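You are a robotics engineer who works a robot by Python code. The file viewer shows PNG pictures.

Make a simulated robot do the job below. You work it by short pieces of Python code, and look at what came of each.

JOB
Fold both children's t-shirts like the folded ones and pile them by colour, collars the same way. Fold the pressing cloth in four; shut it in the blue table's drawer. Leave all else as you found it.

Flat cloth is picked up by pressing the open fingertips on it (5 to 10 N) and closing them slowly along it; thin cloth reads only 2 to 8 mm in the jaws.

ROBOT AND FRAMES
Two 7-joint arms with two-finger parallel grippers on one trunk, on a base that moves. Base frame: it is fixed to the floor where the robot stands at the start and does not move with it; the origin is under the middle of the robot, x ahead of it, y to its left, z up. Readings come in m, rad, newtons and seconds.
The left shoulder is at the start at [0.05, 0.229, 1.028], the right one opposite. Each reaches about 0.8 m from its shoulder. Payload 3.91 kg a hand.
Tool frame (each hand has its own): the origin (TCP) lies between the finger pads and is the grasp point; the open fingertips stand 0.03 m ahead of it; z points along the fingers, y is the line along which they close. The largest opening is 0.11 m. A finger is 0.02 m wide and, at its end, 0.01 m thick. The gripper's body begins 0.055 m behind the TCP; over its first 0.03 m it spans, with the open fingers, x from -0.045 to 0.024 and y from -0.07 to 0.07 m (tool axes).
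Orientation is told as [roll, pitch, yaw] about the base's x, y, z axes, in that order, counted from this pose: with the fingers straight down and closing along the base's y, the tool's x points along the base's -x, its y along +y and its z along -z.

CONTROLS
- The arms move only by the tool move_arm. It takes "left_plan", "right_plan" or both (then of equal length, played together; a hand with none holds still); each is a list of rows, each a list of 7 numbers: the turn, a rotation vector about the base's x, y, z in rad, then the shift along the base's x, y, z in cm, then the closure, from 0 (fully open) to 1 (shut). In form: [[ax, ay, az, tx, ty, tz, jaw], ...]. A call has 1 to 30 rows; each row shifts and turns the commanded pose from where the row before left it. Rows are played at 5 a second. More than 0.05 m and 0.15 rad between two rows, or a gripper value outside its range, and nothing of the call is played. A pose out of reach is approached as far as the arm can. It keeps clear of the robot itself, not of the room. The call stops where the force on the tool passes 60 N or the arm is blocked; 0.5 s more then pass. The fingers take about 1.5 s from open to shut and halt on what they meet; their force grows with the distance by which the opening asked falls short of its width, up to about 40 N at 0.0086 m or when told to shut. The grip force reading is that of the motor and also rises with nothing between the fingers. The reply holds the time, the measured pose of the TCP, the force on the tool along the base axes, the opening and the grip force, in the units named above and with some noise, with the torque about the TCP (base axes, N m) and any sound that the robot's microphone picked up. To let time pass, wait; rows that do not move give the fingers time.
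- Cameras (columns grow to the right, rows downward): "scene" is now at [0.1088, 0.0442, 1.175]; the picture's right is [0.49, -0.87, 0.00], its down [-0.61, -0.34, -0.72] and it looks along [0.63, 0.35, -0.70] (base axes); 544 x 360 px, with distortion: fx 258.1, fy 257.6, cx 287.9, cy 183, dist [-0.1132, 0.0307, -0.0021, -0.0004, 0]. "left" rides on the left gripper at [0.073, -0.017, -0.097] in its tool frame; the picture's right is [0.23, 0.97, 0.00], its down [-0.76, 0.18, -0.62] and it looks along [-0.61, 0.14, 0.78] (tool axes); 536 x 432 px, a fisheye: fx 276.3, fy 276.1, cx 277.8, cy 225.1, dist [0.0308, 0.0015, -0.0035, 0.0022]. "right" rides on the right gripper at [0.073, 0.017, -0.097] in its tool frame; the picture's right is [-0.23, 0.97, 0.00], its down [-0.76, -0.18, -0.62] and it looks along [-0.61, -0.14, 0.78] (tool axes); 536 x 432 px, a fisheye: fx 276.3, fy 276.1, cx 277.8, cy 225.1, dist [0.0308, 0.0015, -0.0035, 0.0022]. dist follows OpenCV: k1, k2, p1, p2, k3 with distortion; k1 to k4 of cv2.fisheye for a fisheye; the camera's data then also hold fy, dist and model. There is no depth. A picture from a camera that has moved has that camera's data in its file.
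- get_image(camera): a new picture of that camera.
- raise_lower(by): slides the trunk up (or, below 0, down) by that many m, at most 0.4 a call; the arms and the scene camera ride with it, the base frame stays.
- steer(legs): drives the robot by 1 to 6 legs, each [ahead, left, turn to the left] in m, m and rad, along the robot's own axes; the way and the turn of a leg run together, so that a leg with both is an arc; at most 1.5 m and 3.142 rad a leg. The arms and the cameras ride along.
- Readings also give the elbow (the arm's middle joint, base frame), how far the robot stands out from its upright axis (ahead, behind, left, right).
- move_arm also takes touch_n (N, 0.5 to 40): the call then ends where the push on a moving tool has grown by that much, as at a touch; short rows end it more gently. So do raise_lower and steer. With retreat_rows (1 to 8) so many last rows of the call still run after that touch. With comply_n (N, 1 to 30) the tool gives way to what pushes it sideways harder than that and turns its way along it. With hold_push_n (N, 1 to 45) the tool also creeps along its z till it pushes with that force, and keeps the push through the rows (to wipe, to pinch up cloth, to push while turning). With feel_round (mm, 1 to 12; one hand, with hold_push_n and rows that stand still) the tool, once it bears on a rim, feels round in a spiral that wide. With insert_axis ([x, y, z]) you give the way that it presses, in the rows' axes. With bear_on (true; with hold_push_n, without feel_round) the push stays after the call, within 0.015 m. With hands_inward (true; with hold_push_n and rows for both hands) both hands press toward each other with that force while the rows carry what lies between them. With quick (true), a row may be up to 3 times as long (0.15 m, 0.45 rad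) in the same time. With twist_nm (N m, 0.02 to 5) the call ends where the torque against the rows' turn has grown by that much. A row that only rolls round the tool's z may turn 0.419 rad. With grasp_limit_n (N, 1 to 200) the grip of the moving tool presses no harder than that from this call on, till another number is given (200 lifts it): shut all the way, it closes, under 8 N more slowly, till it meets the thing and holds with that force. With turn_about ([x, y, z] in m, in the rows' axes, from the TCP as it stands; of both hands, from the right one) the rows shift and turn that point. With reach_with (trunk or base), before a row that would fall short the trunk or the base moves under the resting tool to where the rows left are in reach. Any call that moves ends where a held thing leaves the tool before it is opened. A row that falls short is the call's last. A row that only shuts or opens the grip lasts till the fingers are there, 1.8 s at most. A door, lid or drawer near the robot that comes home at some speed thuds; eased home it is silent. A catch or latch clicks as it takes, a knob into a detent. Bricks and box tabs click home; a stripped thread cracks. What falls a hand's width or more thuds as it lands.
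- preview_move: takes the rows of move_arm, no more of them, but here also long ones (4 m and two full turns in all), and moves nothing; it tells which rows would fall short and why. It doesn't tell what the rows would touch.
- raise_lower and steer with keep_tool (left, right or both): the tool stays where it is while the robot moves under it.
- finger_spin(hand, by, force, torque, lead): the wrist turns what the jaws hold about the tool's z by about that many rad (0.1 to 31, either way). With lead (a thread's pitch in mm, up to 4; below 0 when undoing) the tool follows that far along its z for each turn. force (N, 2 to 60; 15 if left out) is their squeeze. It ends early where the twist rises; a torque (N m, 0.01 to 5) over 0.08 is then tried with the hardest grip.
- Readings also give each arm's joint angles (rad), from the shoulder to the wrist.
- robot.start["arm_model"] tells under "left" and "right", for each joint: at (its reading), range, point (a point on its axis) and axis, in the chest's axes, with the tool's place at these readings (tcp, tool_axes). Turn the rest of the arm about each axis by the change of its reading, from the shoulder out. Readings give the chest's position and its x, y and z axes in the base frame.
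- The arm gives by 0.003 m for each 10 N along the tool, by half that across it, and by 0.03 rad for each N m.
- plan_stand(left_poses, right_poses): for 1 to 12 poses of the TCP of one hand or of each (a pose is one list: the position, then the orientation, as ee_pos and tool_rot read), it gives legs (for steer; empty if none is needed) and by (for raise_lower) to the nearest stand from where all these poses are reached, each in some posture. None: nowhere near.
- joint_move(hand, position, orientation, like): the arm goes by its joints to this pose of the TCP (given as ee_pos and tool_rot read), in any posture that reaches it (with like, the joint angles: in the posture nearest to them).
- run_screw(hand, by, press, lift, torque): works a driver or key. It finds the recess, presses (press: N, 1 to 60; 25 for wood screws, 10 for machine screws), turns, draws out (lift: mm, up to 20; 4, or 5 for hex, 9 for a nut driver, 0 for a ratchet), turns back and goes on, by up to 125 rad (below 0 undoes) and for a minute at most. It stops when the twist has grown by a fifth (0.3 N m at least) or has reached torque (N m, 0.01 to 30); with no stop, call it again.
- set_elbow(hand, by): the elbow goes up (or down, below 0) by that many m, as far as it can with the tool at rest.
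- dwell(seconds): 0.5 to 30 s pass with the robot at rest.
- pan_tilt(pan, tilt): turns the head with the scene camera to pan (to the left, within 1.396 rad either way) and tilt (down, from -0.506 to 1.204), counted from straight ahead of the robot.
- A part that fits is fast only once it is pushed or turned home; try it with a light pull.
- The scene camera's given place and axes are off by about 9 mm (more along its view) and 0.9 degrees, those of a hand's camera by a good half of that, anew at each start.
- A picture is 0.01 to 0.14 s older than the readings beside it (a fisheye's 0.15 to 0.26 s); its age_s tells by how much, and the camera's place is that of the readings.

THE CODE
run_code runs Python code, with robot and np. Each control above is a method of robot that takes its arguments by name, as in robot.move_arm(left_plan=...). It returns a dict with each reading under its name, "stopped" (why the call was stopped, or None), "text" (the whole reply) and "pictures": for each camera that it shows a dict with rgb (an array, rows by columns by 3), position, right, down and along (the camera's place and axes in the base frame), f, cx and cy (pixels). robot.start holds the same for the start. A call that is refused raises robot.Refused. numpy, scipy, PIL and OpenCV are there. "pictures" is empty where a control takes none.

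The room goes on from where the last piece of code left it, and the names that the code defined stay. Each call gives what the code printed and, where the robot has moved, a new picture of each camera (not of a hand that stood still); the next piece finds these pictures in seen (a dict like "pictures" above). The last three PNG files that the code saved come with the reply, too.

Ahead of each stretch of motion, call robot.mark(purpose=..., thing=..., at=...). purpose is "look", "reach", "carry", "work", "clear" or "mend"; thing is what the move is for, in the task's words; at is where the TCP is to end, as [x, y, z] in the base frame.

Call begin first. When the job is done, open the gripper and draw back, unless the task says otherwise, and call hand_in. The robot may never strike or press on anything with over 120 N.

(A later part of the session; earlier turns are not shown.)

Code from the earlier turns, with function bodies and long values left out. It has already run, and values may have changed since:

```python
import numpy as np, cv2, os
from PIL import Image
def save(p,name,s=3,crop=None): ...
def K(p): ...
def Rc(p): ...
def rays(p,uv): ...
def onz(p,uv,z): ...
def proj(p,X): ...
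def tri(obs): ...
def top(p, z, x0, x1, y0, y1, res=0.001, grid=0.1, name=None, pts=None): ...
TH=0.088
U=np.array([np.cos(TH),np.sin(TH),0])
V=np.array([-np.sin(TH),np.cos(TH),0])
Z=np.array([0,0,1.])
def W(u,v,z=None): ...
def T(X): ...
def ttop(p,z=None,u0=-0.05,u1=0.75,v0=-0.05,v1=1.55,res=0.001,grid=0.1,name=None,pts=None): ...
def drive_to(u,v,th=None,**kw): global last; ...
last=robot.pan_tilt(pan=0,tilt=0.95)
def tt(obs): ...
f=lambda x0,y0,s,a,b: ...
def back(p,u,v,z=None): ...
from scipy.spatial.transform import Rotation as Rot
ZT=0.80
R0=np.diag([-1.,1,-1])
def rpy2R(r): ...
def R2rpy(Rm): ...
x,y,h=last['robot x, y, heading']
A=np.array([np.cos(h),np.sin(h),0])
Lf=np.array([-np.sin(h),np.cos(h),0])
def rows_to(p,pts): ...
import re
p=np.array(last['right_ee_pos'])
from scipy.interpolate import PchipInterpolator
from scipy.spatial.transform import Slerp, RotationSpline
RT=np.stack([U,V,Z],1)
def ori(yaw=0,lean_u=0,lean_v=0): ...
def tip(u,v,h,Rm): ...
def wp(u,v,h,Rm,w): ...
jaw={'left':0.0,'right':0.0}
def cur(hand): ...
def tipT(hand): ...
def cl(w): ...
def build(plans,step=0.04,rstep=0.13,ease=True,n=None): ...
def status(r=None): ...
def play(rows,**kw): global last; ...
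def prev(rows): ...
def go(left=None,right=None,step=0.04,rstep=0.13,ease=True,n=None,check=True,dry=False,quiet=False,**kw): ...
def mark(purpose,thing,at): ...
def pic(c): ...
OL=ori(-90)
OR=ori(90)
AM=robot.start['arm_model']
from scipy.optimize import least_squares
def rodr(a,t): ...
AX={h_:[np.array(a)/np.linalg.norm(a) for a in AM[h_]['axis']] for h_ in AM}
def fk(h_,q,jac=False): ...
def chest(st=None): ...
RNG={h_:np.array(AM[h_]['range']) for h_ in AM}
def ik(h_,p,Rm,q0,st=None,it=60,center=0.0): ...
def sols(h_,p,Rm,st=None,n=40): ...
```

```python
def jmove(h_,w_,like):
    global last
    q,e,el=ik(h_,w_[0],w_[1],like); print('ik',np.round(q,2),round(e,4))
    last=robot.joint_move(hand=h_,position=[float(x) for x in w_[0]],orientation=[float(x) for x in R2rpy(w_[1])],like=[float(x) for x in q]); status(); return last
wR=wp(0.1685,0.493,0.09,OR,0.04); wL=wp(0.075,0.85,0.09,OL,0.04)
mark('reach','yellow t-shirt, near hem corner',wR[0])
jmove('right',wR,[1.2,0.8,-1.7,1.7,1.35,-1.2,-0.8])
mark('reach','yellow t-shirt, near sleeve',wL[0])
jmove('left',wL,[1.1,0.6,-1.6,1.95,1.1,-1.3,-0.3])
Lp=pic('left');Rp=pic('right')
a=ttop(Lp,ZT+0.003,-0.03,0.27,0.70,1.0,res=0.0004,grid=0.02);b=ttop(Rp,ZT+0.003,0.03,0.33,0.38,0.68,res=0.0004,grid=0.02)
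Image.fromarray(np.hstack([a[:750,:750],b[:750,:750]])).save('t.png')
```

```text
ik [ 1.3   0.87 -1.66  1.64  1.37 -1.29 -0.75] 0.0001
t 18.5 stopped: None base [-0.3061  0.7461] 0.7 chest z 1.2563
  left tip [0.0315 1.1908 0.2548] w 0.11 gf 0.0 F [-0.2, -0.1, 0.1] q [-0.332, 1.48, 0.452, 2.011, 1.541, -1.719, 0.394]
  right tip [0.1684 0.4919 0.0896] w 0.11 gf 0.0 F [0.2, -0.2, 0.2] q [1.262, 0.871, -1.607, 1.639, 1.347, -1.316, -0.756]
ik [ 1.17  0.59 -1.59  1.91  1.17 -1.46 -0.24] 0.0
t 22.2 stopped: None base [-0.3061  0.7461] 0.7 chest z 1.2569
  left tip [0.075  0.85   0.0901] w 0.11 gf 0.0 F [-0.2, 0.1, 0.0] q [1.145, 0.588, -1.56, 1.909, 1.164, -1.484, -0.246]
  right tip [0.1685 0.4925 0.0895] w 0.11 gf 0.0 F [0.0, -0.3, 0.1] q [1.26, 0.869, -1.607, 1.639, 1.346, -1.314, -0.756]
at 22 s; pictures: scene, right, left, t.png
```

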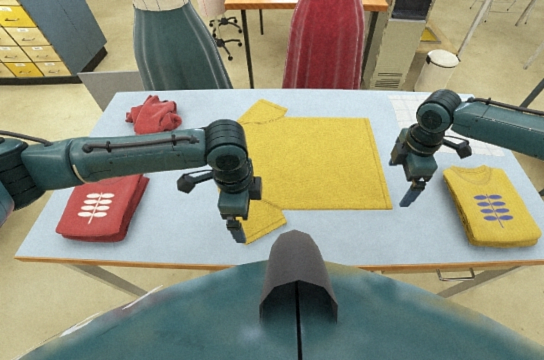

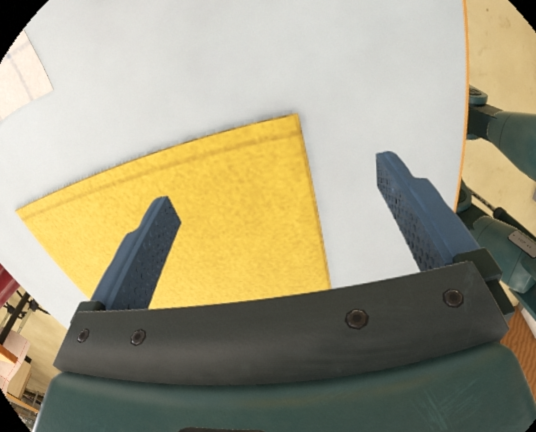

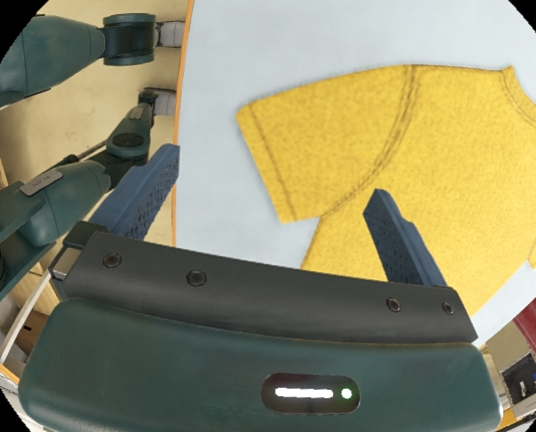

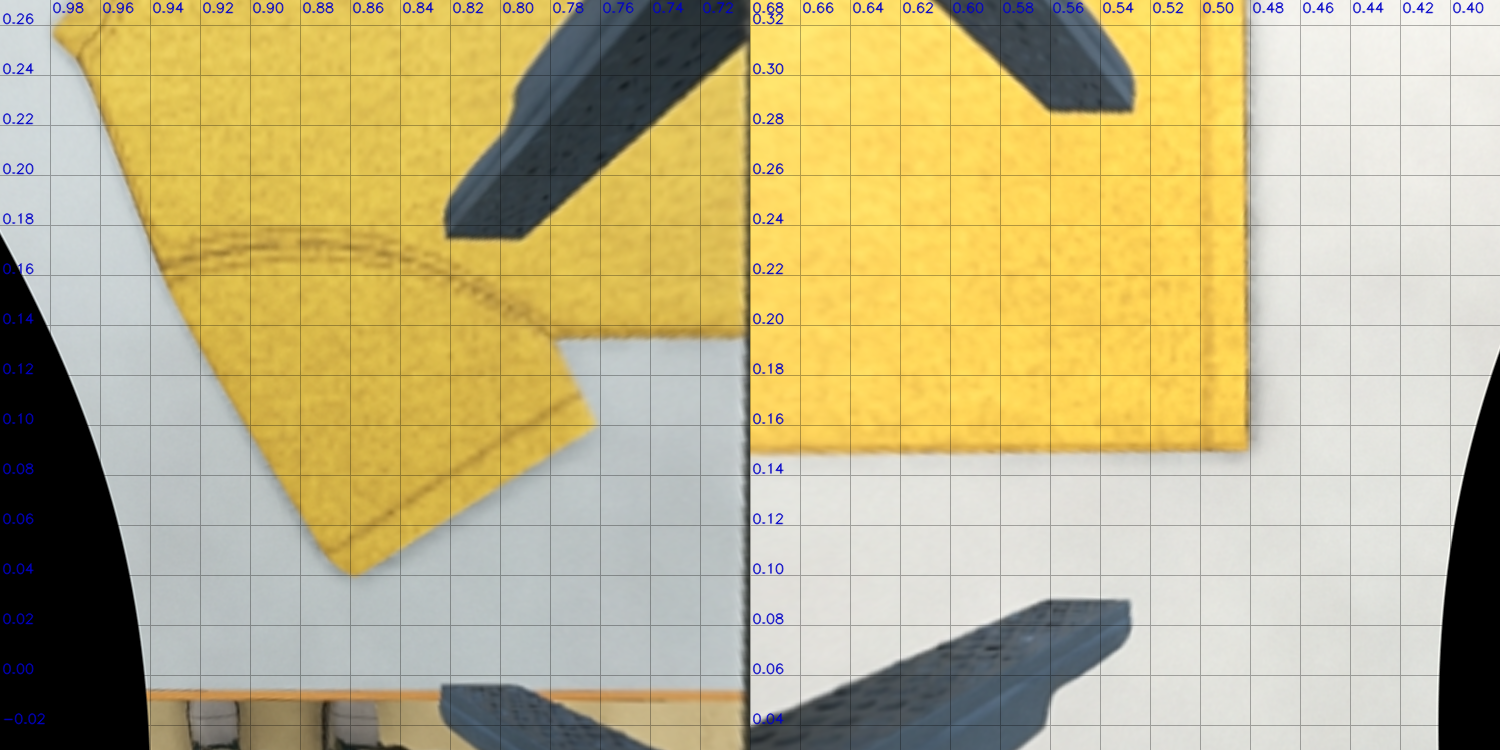

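```python
def toolpts(h_,pts):
    p,Rm=cur(h_); return p+np.array(pts)@Rm.T
cor=[(0.01,-0.055,0.03),(-0.01,-0.055,0.03),(0.01,0.055,0.03),(-0.01,0.055,0.03)]
ims=[]
for h_,p_ in(('left',Lp),('right',Rp)):
    uv=proj(p_,toolpts(h_,cor)); print(h_,uv)
    row=[]
    for c in (uv[:2].mean(0),uv[2:].mean(0)):
        x0,y0=int(c[0])-30,int(c[1])-30
        im=cv2.resize(p_['rgb'][y0:y0+60,x0:x0+60],None,fx=10,fy=10,interpolation=cv2.INTER_CUBIC)
        for q in uv: cv2.circle(im,(int((q[0]-x0+0.5)*10),int((q[1]-y0+0.5)*10)),4,(255,0,0),-1)
        row.append(im); print(x0,y0)
    ims.append(np.hstack(row))
Image.fromarray(np.vstack(ims)).save('c.png')
save(Lp,'l.png',4,(0,0,220,330))
```

```text
left [[175.3526 152.6565]
 [174.3218 185.4861]
 [375.9541 193.4932]
 [362.2315 221.0042]]
144 139
339 177
right [[177.0312 190.1872]
 [190.7917 217.8567]
 [377.1776 148.8657]
 [378.536  181.9754]]
153 174
347 135
at 22 s; pictures: c.png, l.png
```

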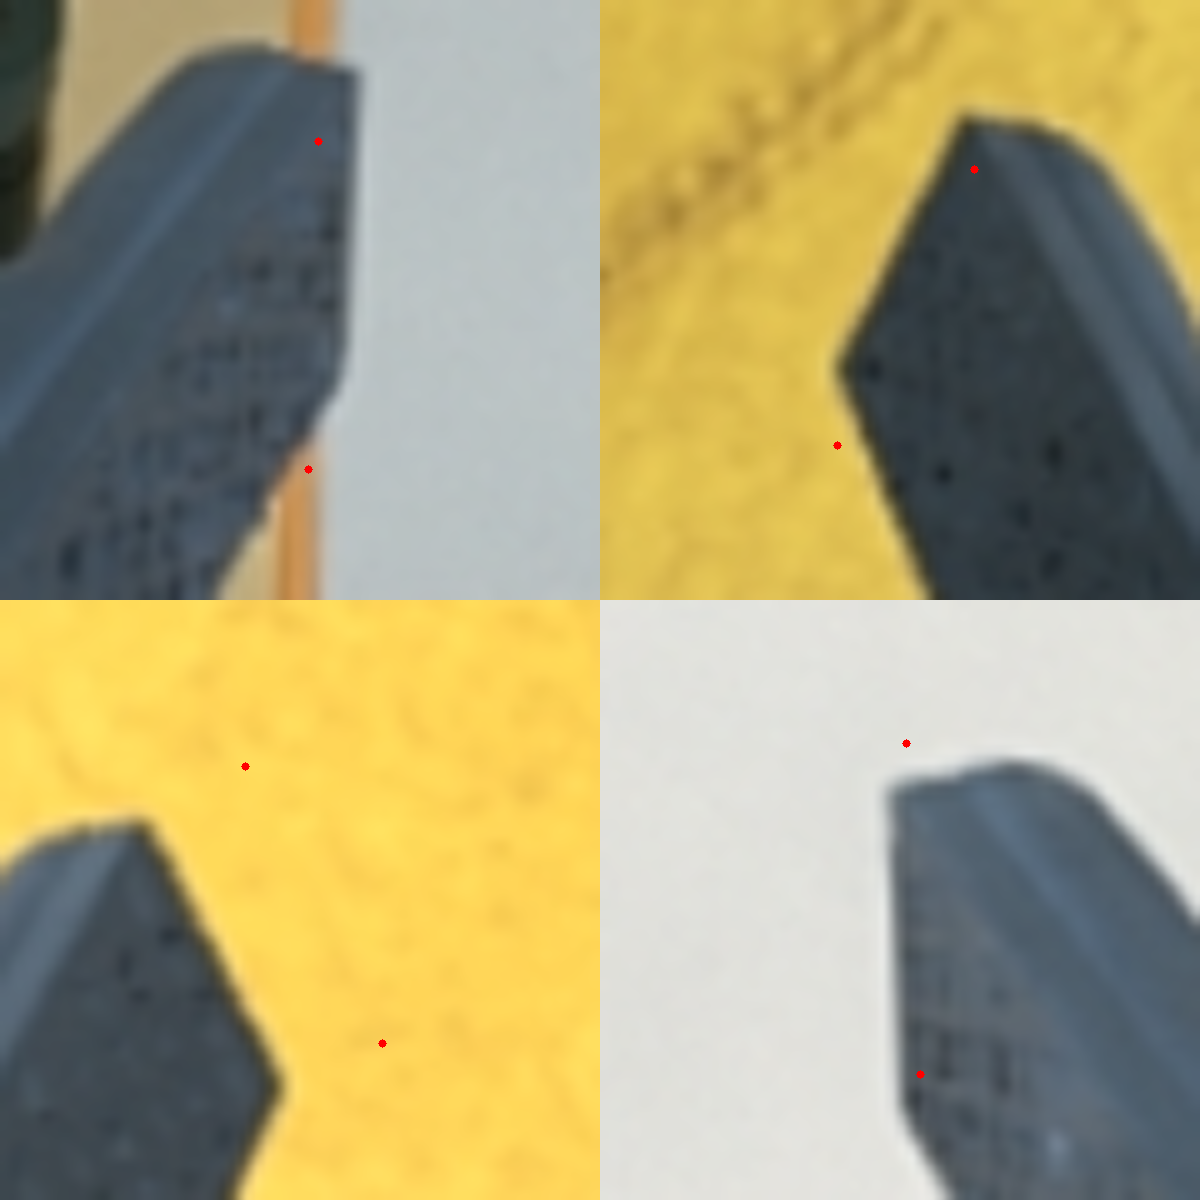

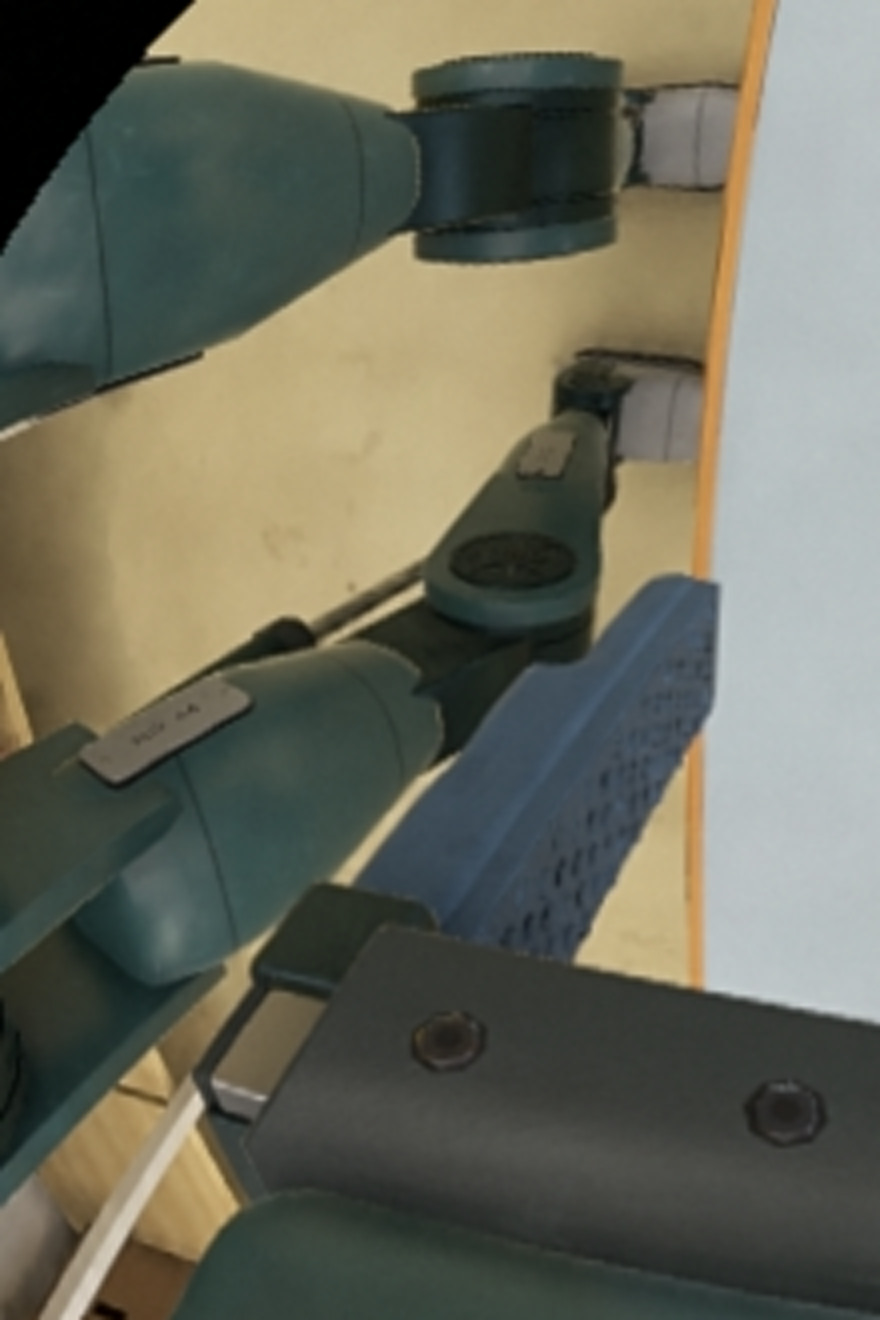

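```python
CAL={}
def corr(p,x):
    q=dict(p); Rm=Rc(p); q['position']=np.array(p['position'])+Rm@x[:3]; Rn=Rm@Rot.from_rotvec(x[3:]).as_matrix()
    q['right'],q['down'],q['along']=Rn.T; return q
obs={'left':[(179.2,145.5),(177.9,176.8),(374.8,188),(362.1,213.5)],'right':[(167.1,195.3),(180.8,222.3),(375.3,153.5),(376.5,185.3)]}
cor=[(0.0095,-0.055,0.03),(-0.0095,-0.055,0.03),(0.0095,0.055,0.03),(-0.0095,0.055,0.03)]
for h_,p_ in(('left',Lp),('right',Rp)):
    X=toolpts(h_,cor)
    res=least_squares(lambda x:np.r_[(proj(corr(p_,x),X)-obs[h_]).ravel()/0.7,x[:3]/0.003,x[3:]/0.005],np.zeros(6))
    CAL[h_]=res.x; print(h_,res.x,res.fun[:8]*0.7)
CAL['scene']=np.zeros(6)
def pic(c):
    p=robot.get_image(camera=c)['pictures'][c]; q=corr(p,CAL[c]); q['raw']=p; return q
Lp=pic('left');Rp=pic('right')
a=ttop(Lp,ZT+0.003,-0.03,0.67,0.65,1.05,res=0.0007,grid=0.05);b=ttop(Rp,ZT+0.003,-0.03,0.67,0.3,0.75,res=0.0007,grid=0.05)
Image.fromarray(np.hstack([a[:1000],b[:1000]])).save('t.png')
```

```text
left [-0.0008  0.0043 -0.0028 -0.0011  0.0009 -0.0055] [-0.0115  0.4747 -0.2411  0.0989  0.1915 -0.4707  0.0947 -0.0104]
right [ 0.0032 -0.0032  0.0061  0.0004  0.0029 -0.0028] [ 0.0946  0.1249  0.4011  0.0516 -0.1925 -0.6006 -0.1198  0.385 ]
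at 22 s; pictures: t.png
```

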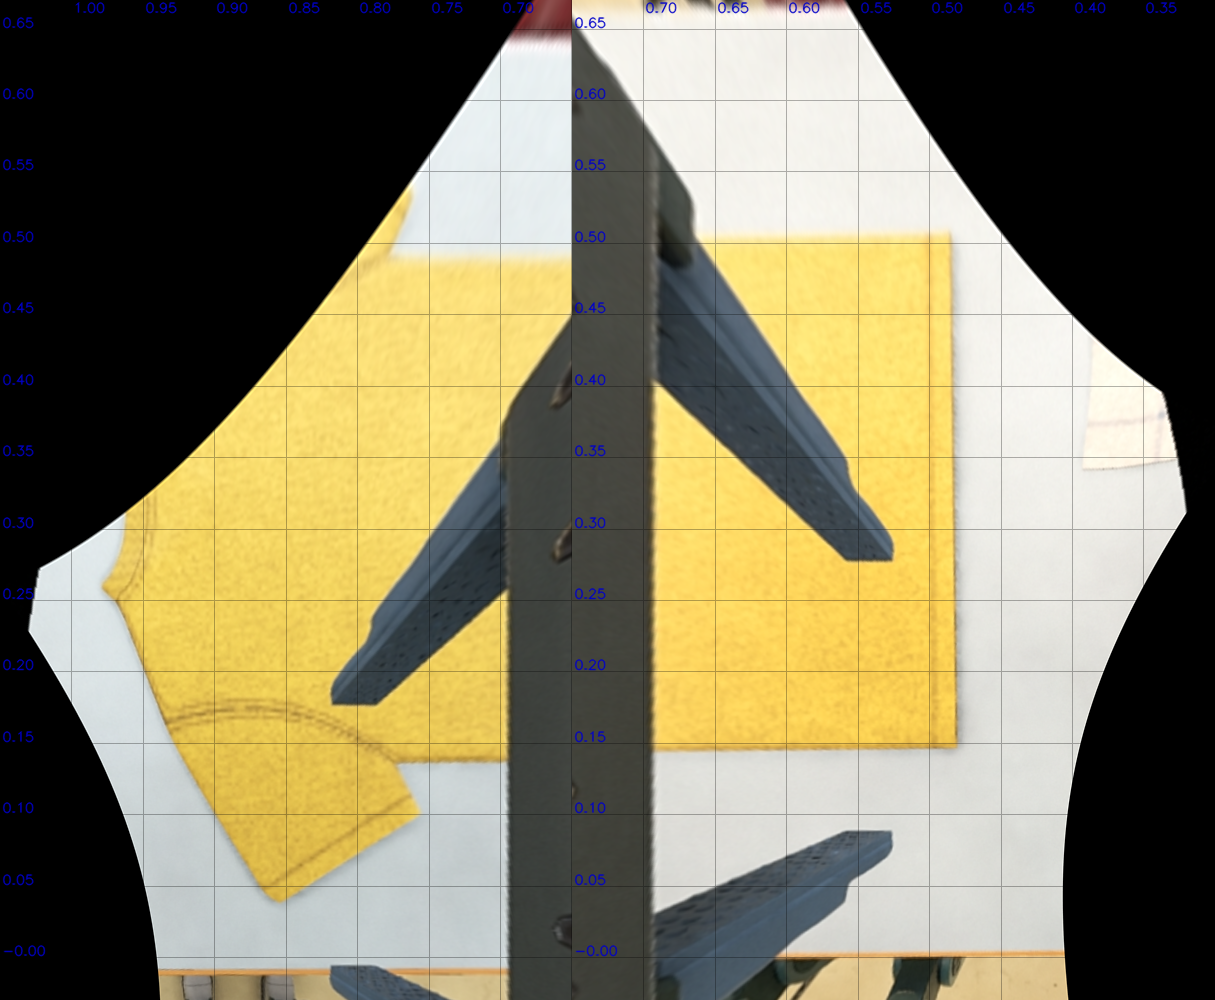

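```python
wL=wp(0.077,0.85,0.018,OL,0.04);wR=wp(0.174,0.496,0.018,OR,0.04)
mark('reach','yellow t-shirt, near sleeve and hem corner',tip(0.077,0.85,0,OL))
go(left=[wL],right=[wR])
def still(hands,n,w=None): return {h_+'_plan':[[0,0,0,0,0,0,jaw[h_] if w is None else cl(w)] for i in range(n)] for h_ in hands}
r=play(still(['left','right'],6),hold_push_n=7); status(); print(r['text'])
```

```text
t 23.8 stopped: None base [-0.3061  0.7461] 0.7 chest z 1.2569
  left tip [0.0772 0.85   0.018 ] w 0.0403 gf 0.1 F [0.0, -0.2, 0.1] q [1.028, 0.552, -1.621, 1.77, 1.033, -1.346, -0.291]
  right tip [0.174  0.497  0.0181] w 0.0406 gf 0.0 F [-0.1, -0.2, 0.2] q [1.136, 0.773, -1.632, 1.47, 1.281, -1.185, -0.796]
  * left joints allow a turn about the tool's z of [2.793, -4.189]
  * right joints allow a turn about the tool's z of [3.84, -2.269]
t 25.4 stopped: None base [-0.3061  0.7461] 0.7 chest z 1.2569
  left tip [0.0771 0.8501 0.0048] w 0.0403 gf 0.1 F [-0.5, 0.6, 7.1] q [1.007, 0.541, -1.628, 1.733, 1.018, -1.319, -0.304]
  right tip [0.1741 0.4968 0.0036] w 0.0404 gf 0.2 F [-0.6, -0.6, 3.9] q [1.11, 0.754, -1.635, 1.433, 1.267, -1.155, -0.805]
  * left_mean force [-0.17, 0.16, 1.36]
  * right_mean force [0.08, -0.28, 0.71]
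  * left joints allow a turn about the tool's z of [2.793, -4.189]
  * right joints allow a turn about the tool's z of [3.84, -2.094]
time_s: 25.4
left_ee_pos: [0.5689, 0.9516, 0.8348]
left_tool_rot: [0.007, -0.002, -1.484]
left_force: [-0.5, 0.6, 7.1]
left_mean force: [-0.17, 0.16, 1.36]
left_ft_torque: [-0.01, 0.11, 0.0]
left_grip_width: 0.0403
left_grasp_force: 0.1
left_joint angles: [1.007, 0.541, -1.628, 1.733, 1.018, -1.319, -0.304]
left_elbow: [0.4422, 1.212, 1.108]
right_ee_pos: [0.6967, 0.6082, 0.8336]
right_tool_rot: [-0.003, 0.002, 1.658]
right_force: [-0.6, -0.6, 3.9]
right_mean force: [0.08, -0.28, 0.71]
right_ft_torque: [-0.01, -0.05, -0.01]
right_grip_width: 0.0404
right_grasp_force: 0.2
right_joint angles: [1.11, 0.754, -1.635, 1.433, 1.267, -1.155, -0.805]
right_elbow: [0.5028, 0.4161, 1.149]
left joints allow a turn about the tool's z of: [2.793, -4.189]
right joints allow a turn about the tool's z of: [3.84, -2.094]
trunk travel left (down, up): [-0.476, 0.027]
robot x, y, heading: [0.1965, 0.8143, 0.1]
stands out: [0.53, 0.3, 0.43, 0.49]
chest position: [0.197, 0.8141, 1.2569]
chest axes: [[0.995, 0.0997, 0.0009], [-0.0997, 0.995, -0.0001], [-0.0009, 0.0, 1.0]]
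head pan, tilt: [0.002, 0.951]
at 25 s; pictures: scene, right, left
```

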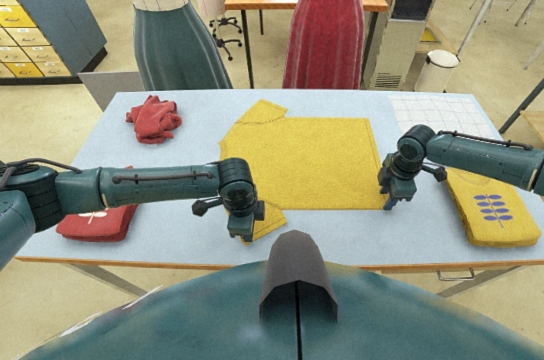

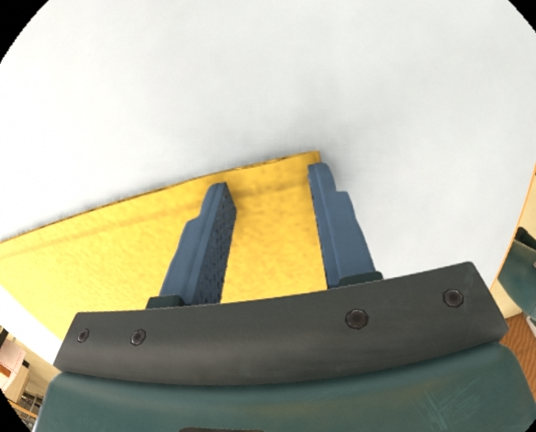

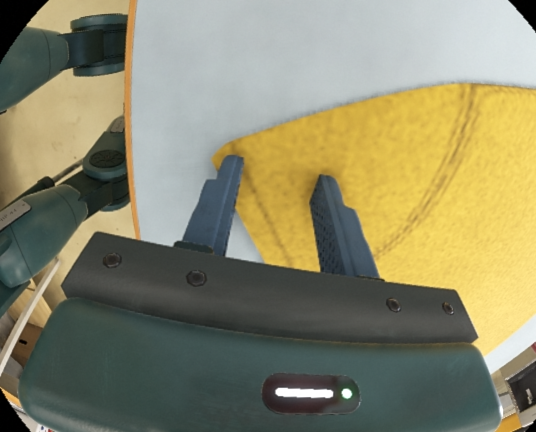

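```python
def pinch_rows(hands,w0,shift=None,n=8,pre=2,post=2):
    out={}
    for h_ in hands:
        d=np.zeros(3) if not shift or h_ not in shift else np.array(shift[h_])
        rows=[[0,0,0,0,0,0,cl(w0)] for i in range(pre)]
        for i in range(n): rows.append([0,0,0,*map(float,d*100/n),cl(w0*(1-(i+1)/n))])
        rows+=[[0,0,0,0,0,0,1.0] for i in range(post)]
        out[h_+'_plan']=rows
    return out
mark('work','pinch the yellow t-shirt',cur('left')[0])
r=play(pinch_rows(['left','right'],0.04),hold_push_n=7); status()
def both(name='h.png',s=2,hands=('left','right')):
    ims=[cv2.resize(pic(h_)['rgb'][:330,68:468],None,fx=s,fy=s,interpolation=cv2.INTER_CUBIC) for h_ in hands]
    Image.fromarray(np.hstack(ims)).save(name)
both()
```

```text
t 34.2 stopped: None base [-0.3061  0.7461] 0.7 chest z 1.2567
  left tip [0.0774 0.8493 0.0049] w 0.0034 gf 40.5 F [-0.5, 0.2, 7.4] q [1.004, 0.539, -1.625, 1.733, 1.014, -1.321, -0.304]
  right tip [0.1748 0.497  0.0033] w 0.006 gf 4.9 F [-0.1, -0.3, 7.8] q [1.107, 0.75, -1.628, 1.429, 1.265, -1.159, -0.808]
  * left_mean force [-0.53, 0.03, 6.97]
  * right_mean force [0.15, -0.19, 6.91]
  * left joints allow a turn about the tool's z of [2.793, -4.189]
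  * right joints allow a turn about the tool's z of [3.84, -2.094]
at 34 s; pictures: scene, right, left, h.png
```

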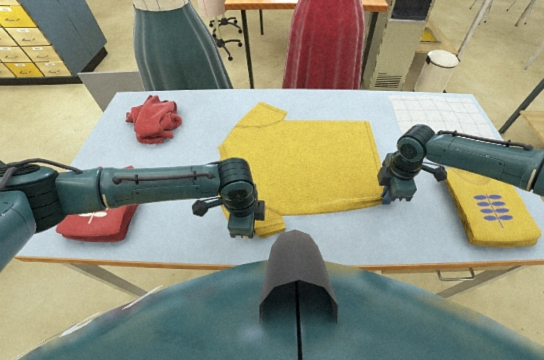

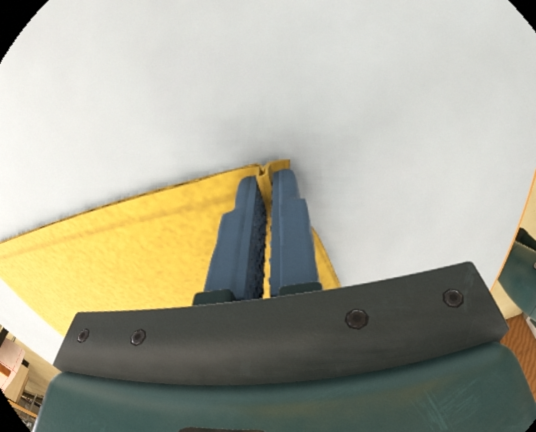

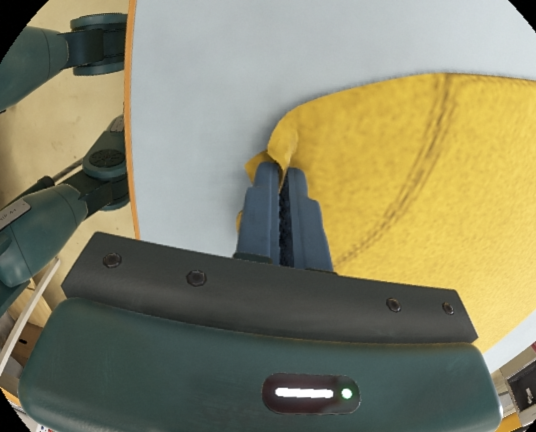

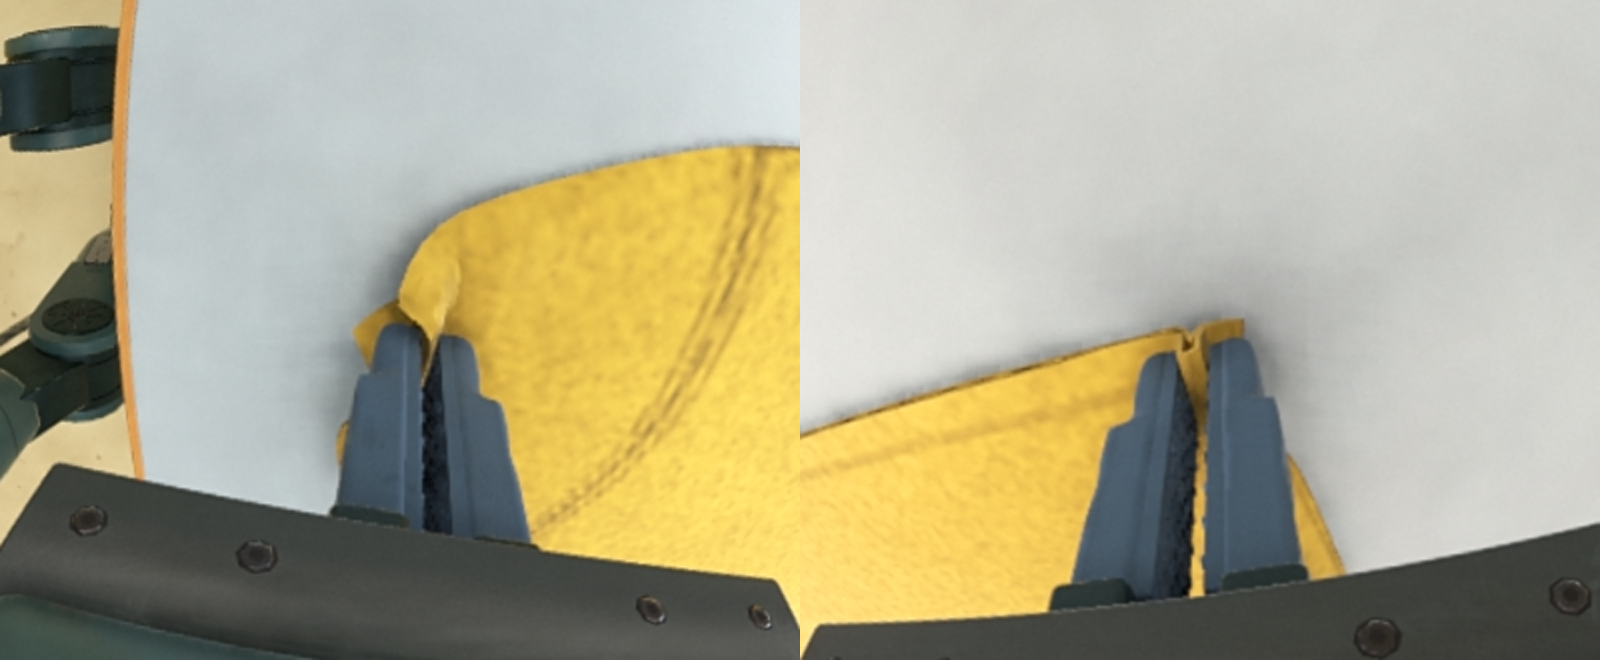

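```python
r=play(still(['right'],2)); print(r['right_grip_width'],r['right_grasp_force'])
mark('work','draw the yellow t-shirt nearer',tip(-0.06,0.85,0.035,OL))
go(left=[wp(0.07,0.85,0.02,OL,0),wp(-0.06,0.85,0.035,OL,0)],right=[wp(0.168,0.497,0.015,OR,0),wp(0.036,0.497,0.025,OR,0)],step=0.02)
both()
s3=pic('scene');ttop(s3,ZT+0.003,-0.15,0.65,0.3,1.15,res=0.0008,grid=0.05,name='t.png');
```

```text
0.006 4.4
t 36.9 stopped: None base [-0.3061  0.7461] 0.7 chest z 1.2564
  left tip [-0.0604  0.8507  0.0322] w 0.0034 gf 40.0 F [0.1, -0.3, -0.3] q [0.911, 0.648, -1.721, 2.208, 0.82, -1.471, 0.058]
  right tip [0.0354 0.4965 0.0221] w 0.0032 gf 39.5 F [0.1, 0.0, 0.1] q [1.012, 1.052, -1.669, 2.014, 1.045, -1.183, -0.482]
  * left joints allow a turn about the tool's z of [3.665, -3.84]
  * right joints allow a turn about the tool's z of [3.665, -2.618]
at 37 s; pictures: scene, right, left, h.png, t.png
```

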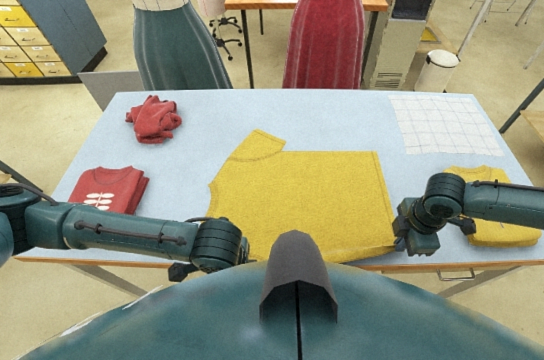

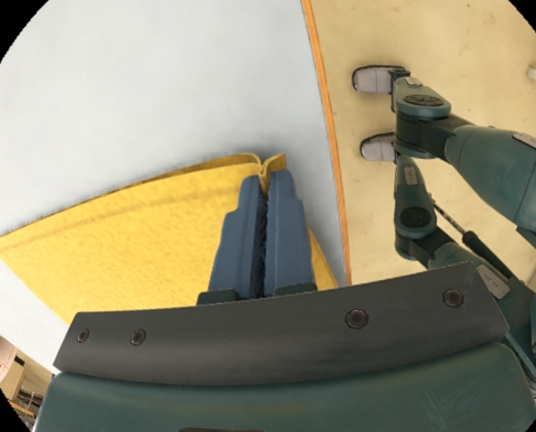

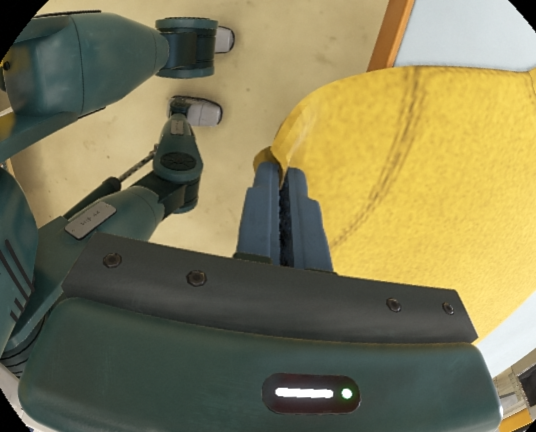

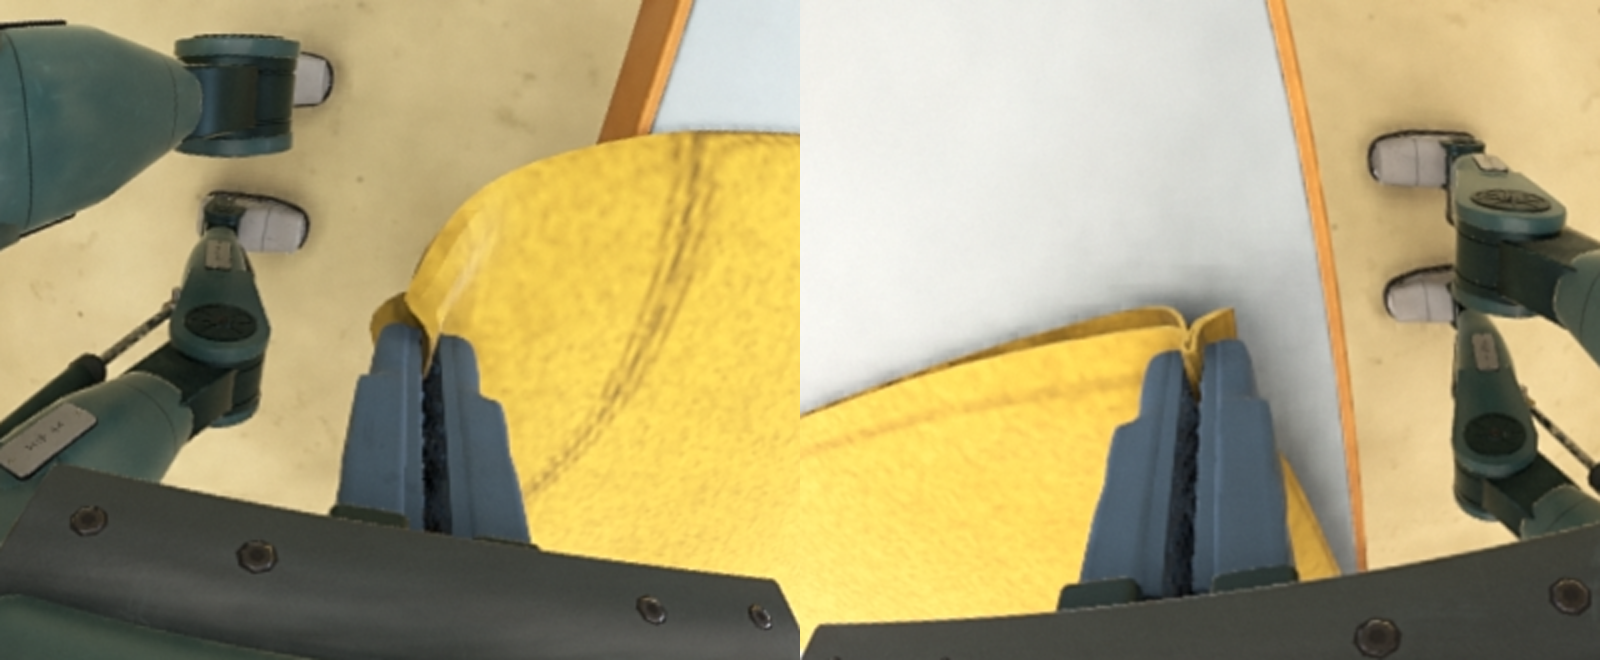

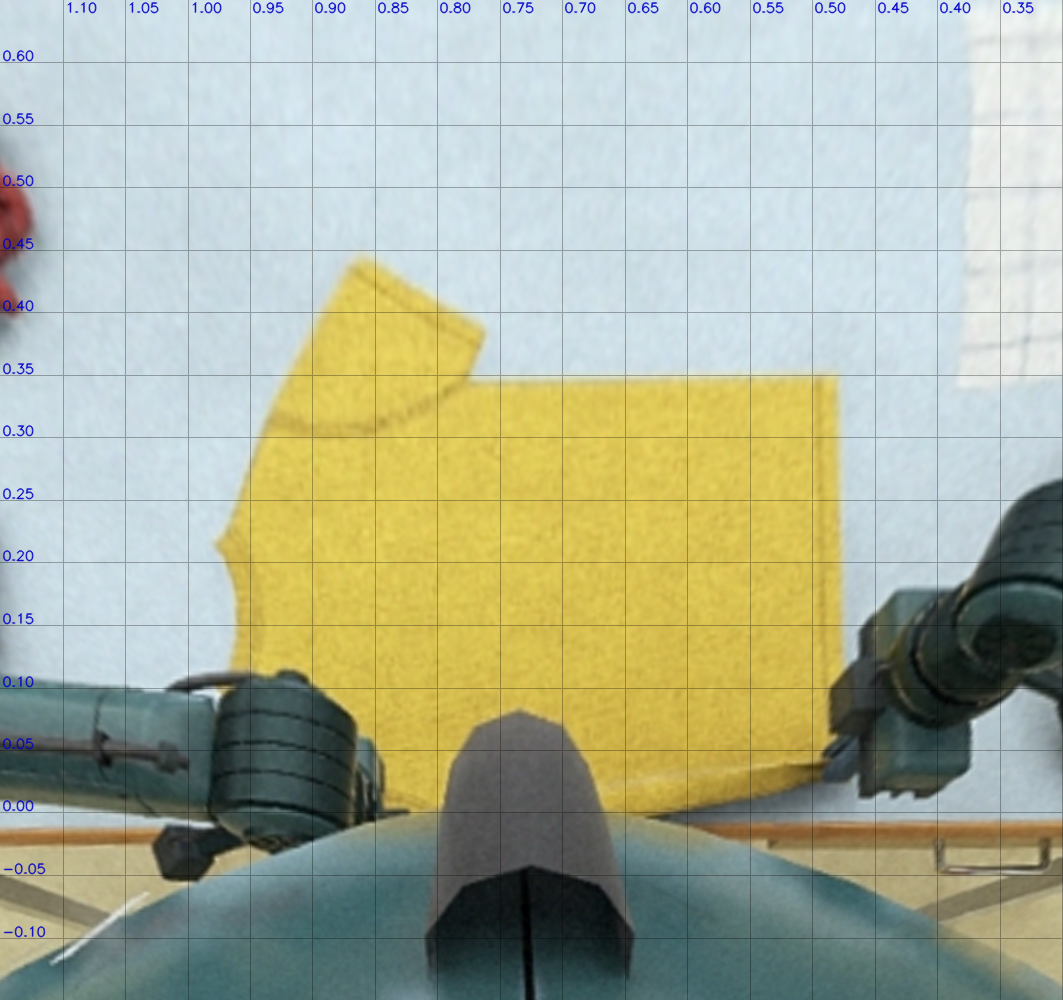

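```python
Lp=pic('left');Rp=pic('right')
def side(p,lat,name=None):
    x,y,h=last['robot x, y, heading']; A=np.array([np.cos(h),np.sin(h),0]);Lf=np.array([-np.sin(h),np.cos(h),0])
    q=dict(p); Rm=np.stack([Z,A,Lf]); q['position']=Rm@(np.array(p['position'])-[x,y,0])
    for k in('right','down','along'): q[k]=Rm@np.array(p[k])
    return top(q,lat,0,1.1,-0.3,0.45,res=0.00125,grid=0.1)
Image.fromarray(np.hstack([side(Lp,-0.11),side(Rp,-0.11),side(Rp,0.11)])).save('t.png')
print(tt([(Lp,(179,162)),(Rp,(423,100))]))
```

```text
(array([-0.2563,  0.599 ,  0.3837]), array([0.0092, 0.0092]))
at 37 s; pictures: t.png
```

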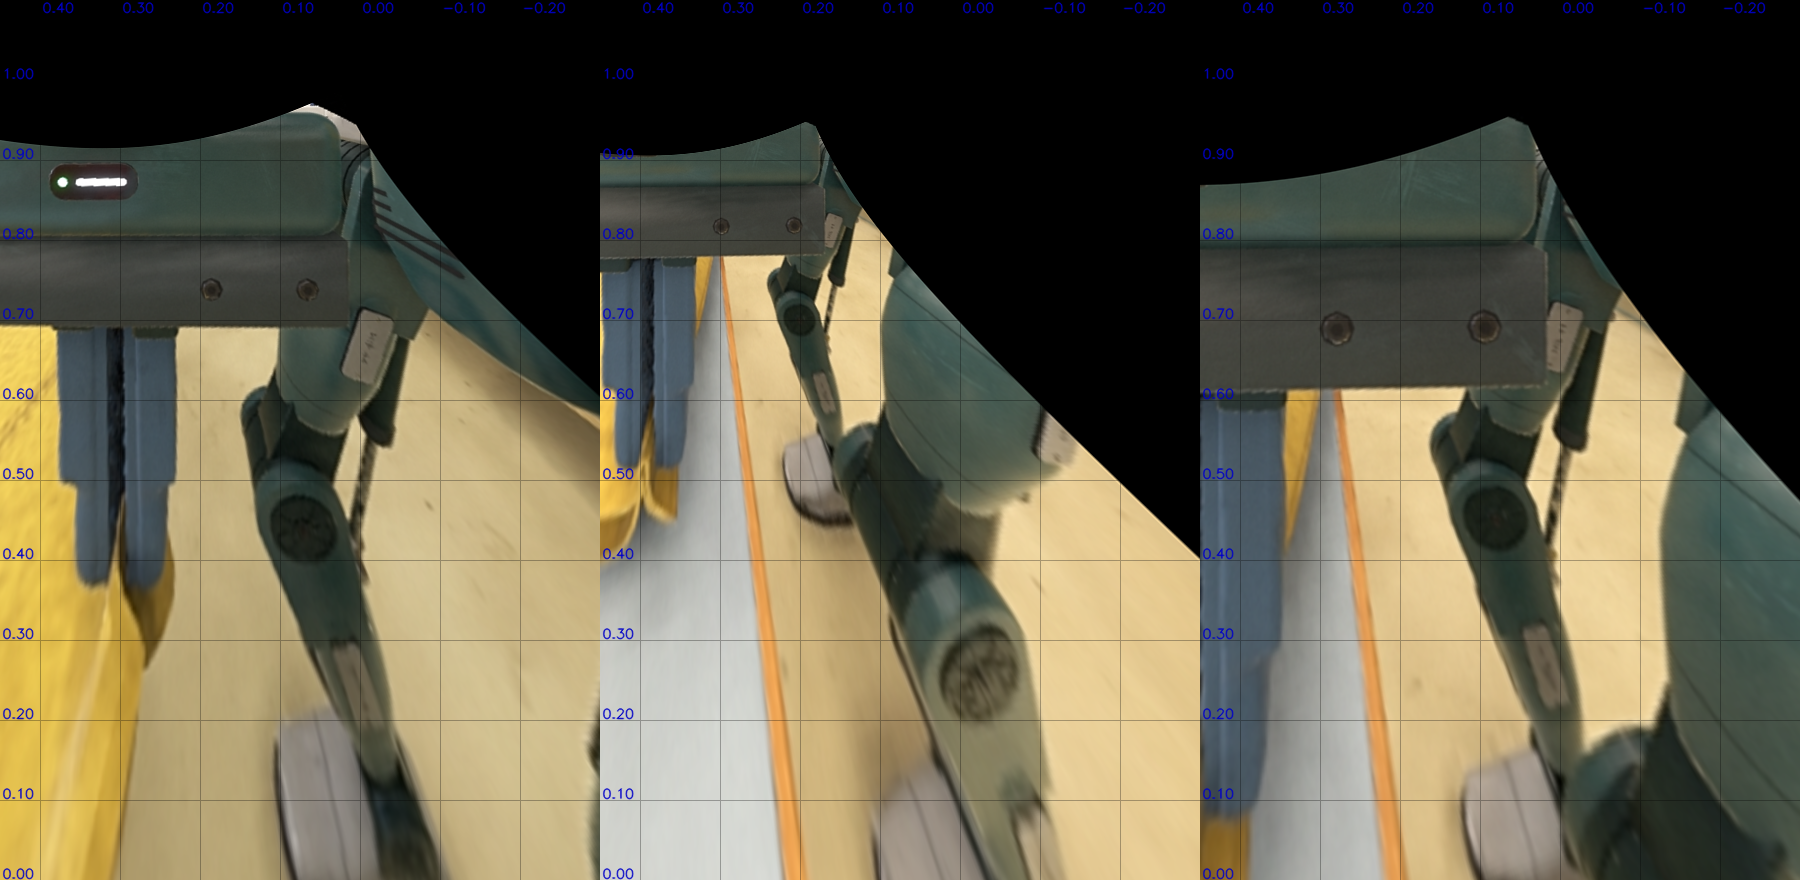

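```python
Lw=[wp(0.0,0.85,0.085,ori(-90,0),0),wp(0.07,0.85,0.115,ori(-90,-5),0),wp(0.14,0.85,0.08,ori(-90,-14),0),wp(0.188,0.85,0.02,ori(-90,-20),0)]
Rw=[wp(0.05,0.497,0.034,ori(90,0),0),wp(0.08,0.497,0.042,ori(90,-10),0),wp(0.102,0.497,0.034,ori(90,-24),0),wp(0.112,0.497,0.018,ori(90,-32),0)]
mark('work','fold the near side of the yellow t-shirt',Lw[-1][0])
go(left=Lw,right=Rw,step=0.025)
both()
s3=pic('scene');ttop(s3,ZT+0.006,-0.05,0.5,0.3,1.15,res=0.0007,grid=0.05,name='t.png');
```

```text
t 40.5 stopped: None base [-0.3061  0.7461] 0.7 chest z 1.2561
  left tip [0.1877 0.8504 0.0192] w 0.0034 gf 39.7 F [0.1, -0.4, 0.0] q [1.114, 0.136, -1.463, 0.747, 1.424, -1.56, -0.972]
  right tip [0.1115 0.4978 0.0175] w 0.0031 gf 39.9 F [0.8, -0.2, 0.4] q [1.11, 0.579, -1.616, 1.087, 1.644, -1.614, -1.054]
  * left joints allow a turn about the tool's z of [1.92, -4.014]
  * right joints allow a turn about the tool's z of [4.014, -1.92]
at 41 s; pictures: scene, right, left, h.png, t.png
```

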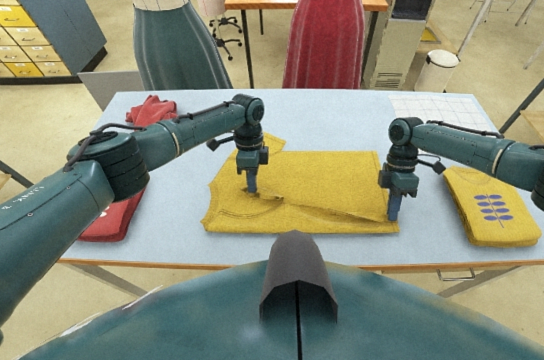

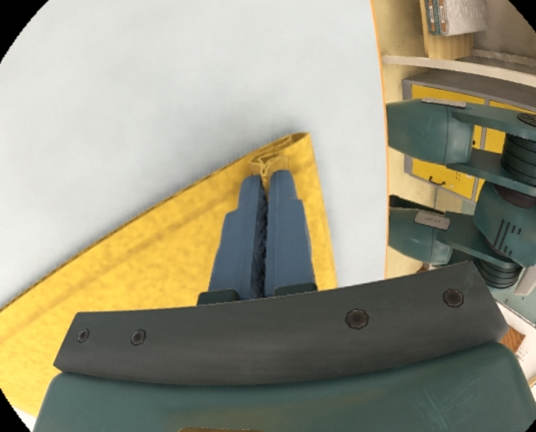

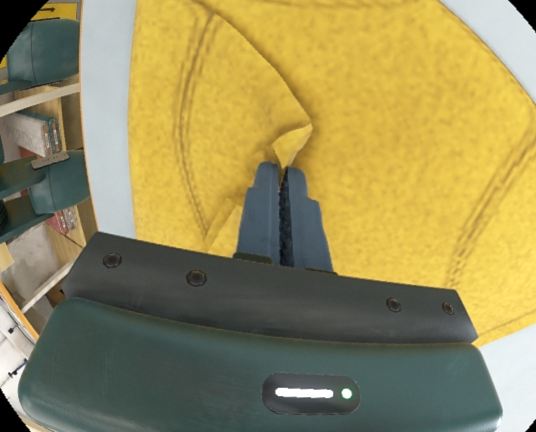

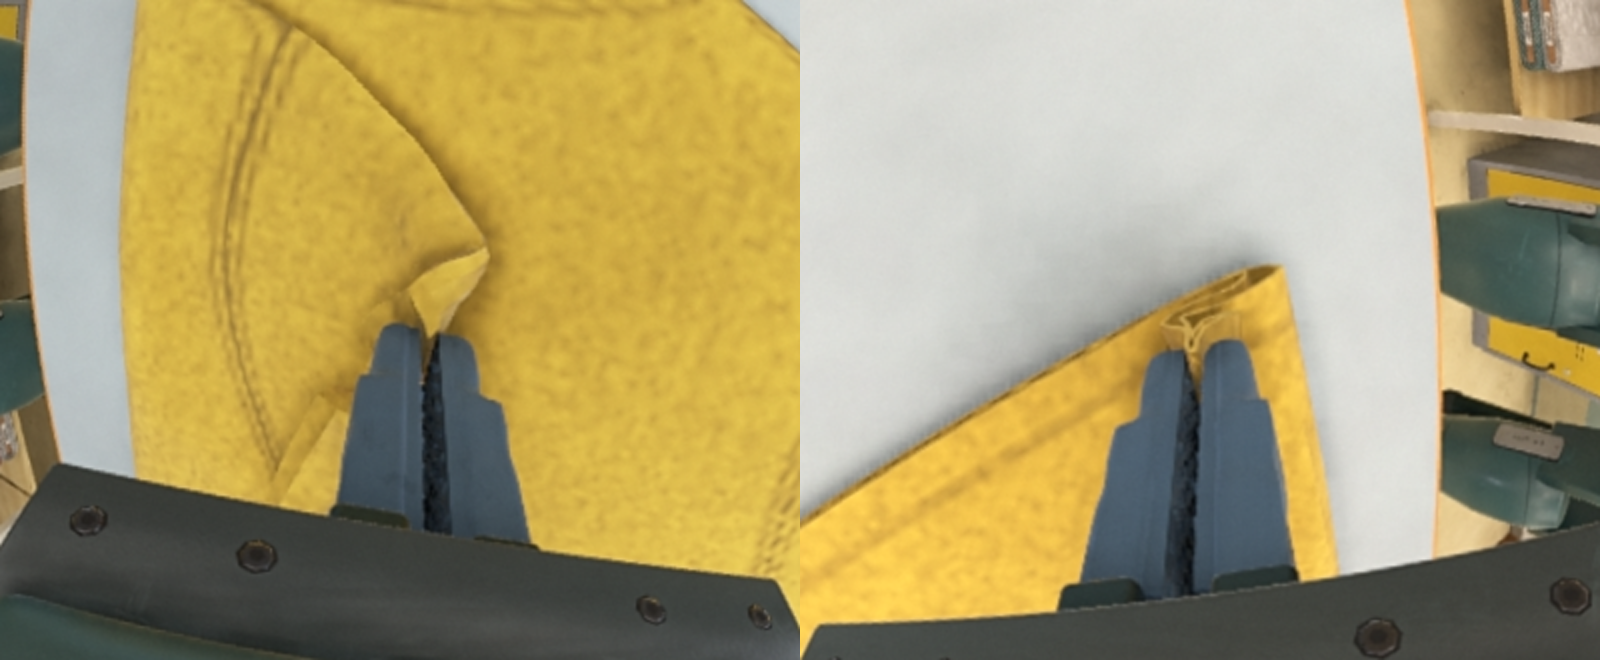

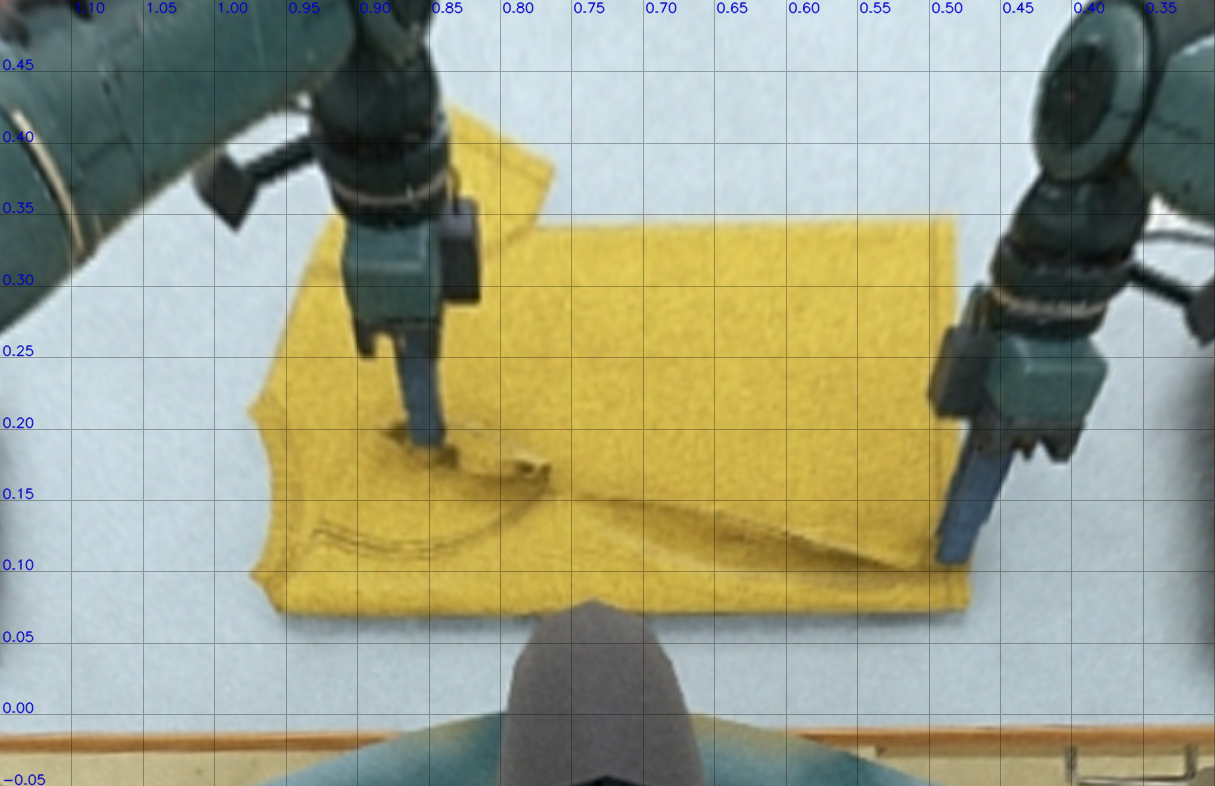

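```python
Lw=[wp(0.192,0.85,0.024,ori(-90,-14),0.03)]
Rw=[wp(0.118,0.497,0.022,ori(90,-20),0.03)]
mark('clear','yellow t-shirt',Lw[-1][0])
go(left=Lw,right=Rw,n=4)
both()
s3=pic('scene');ttop(s3,ZT+0.006,-0.05,0.5,0.3,1.15,res=0.0007,grid=0.05,name='t.png');
```

```text
t 41.9 stopped: None base [-0.3061  0.7461] 0.7 chest z 1.2563
  left tip [0.1926 0.8498 0.0247] w 0.0301 gf 0.1 F [0.0, -0.9, 0.1] q [1.127, 0.223, -1.497, 0.934, 1.398, -1.48, -0.874]
  right tip [0.1183 0.4966 0.0218] w 0.0299 gf 0.1 F [0.5, -0.3, 0.0] q [1.138, 0.717, -1.637, 1.358, 1.536, -1.433, -0.911]
  * left joints allow a turn about the tool's z of [2.094, -3.84]
  * right joints allow a turn about the tool's z of [3.84, -2.094]
at 42 s; pictures: scene, right, left, h.png, t.png
```

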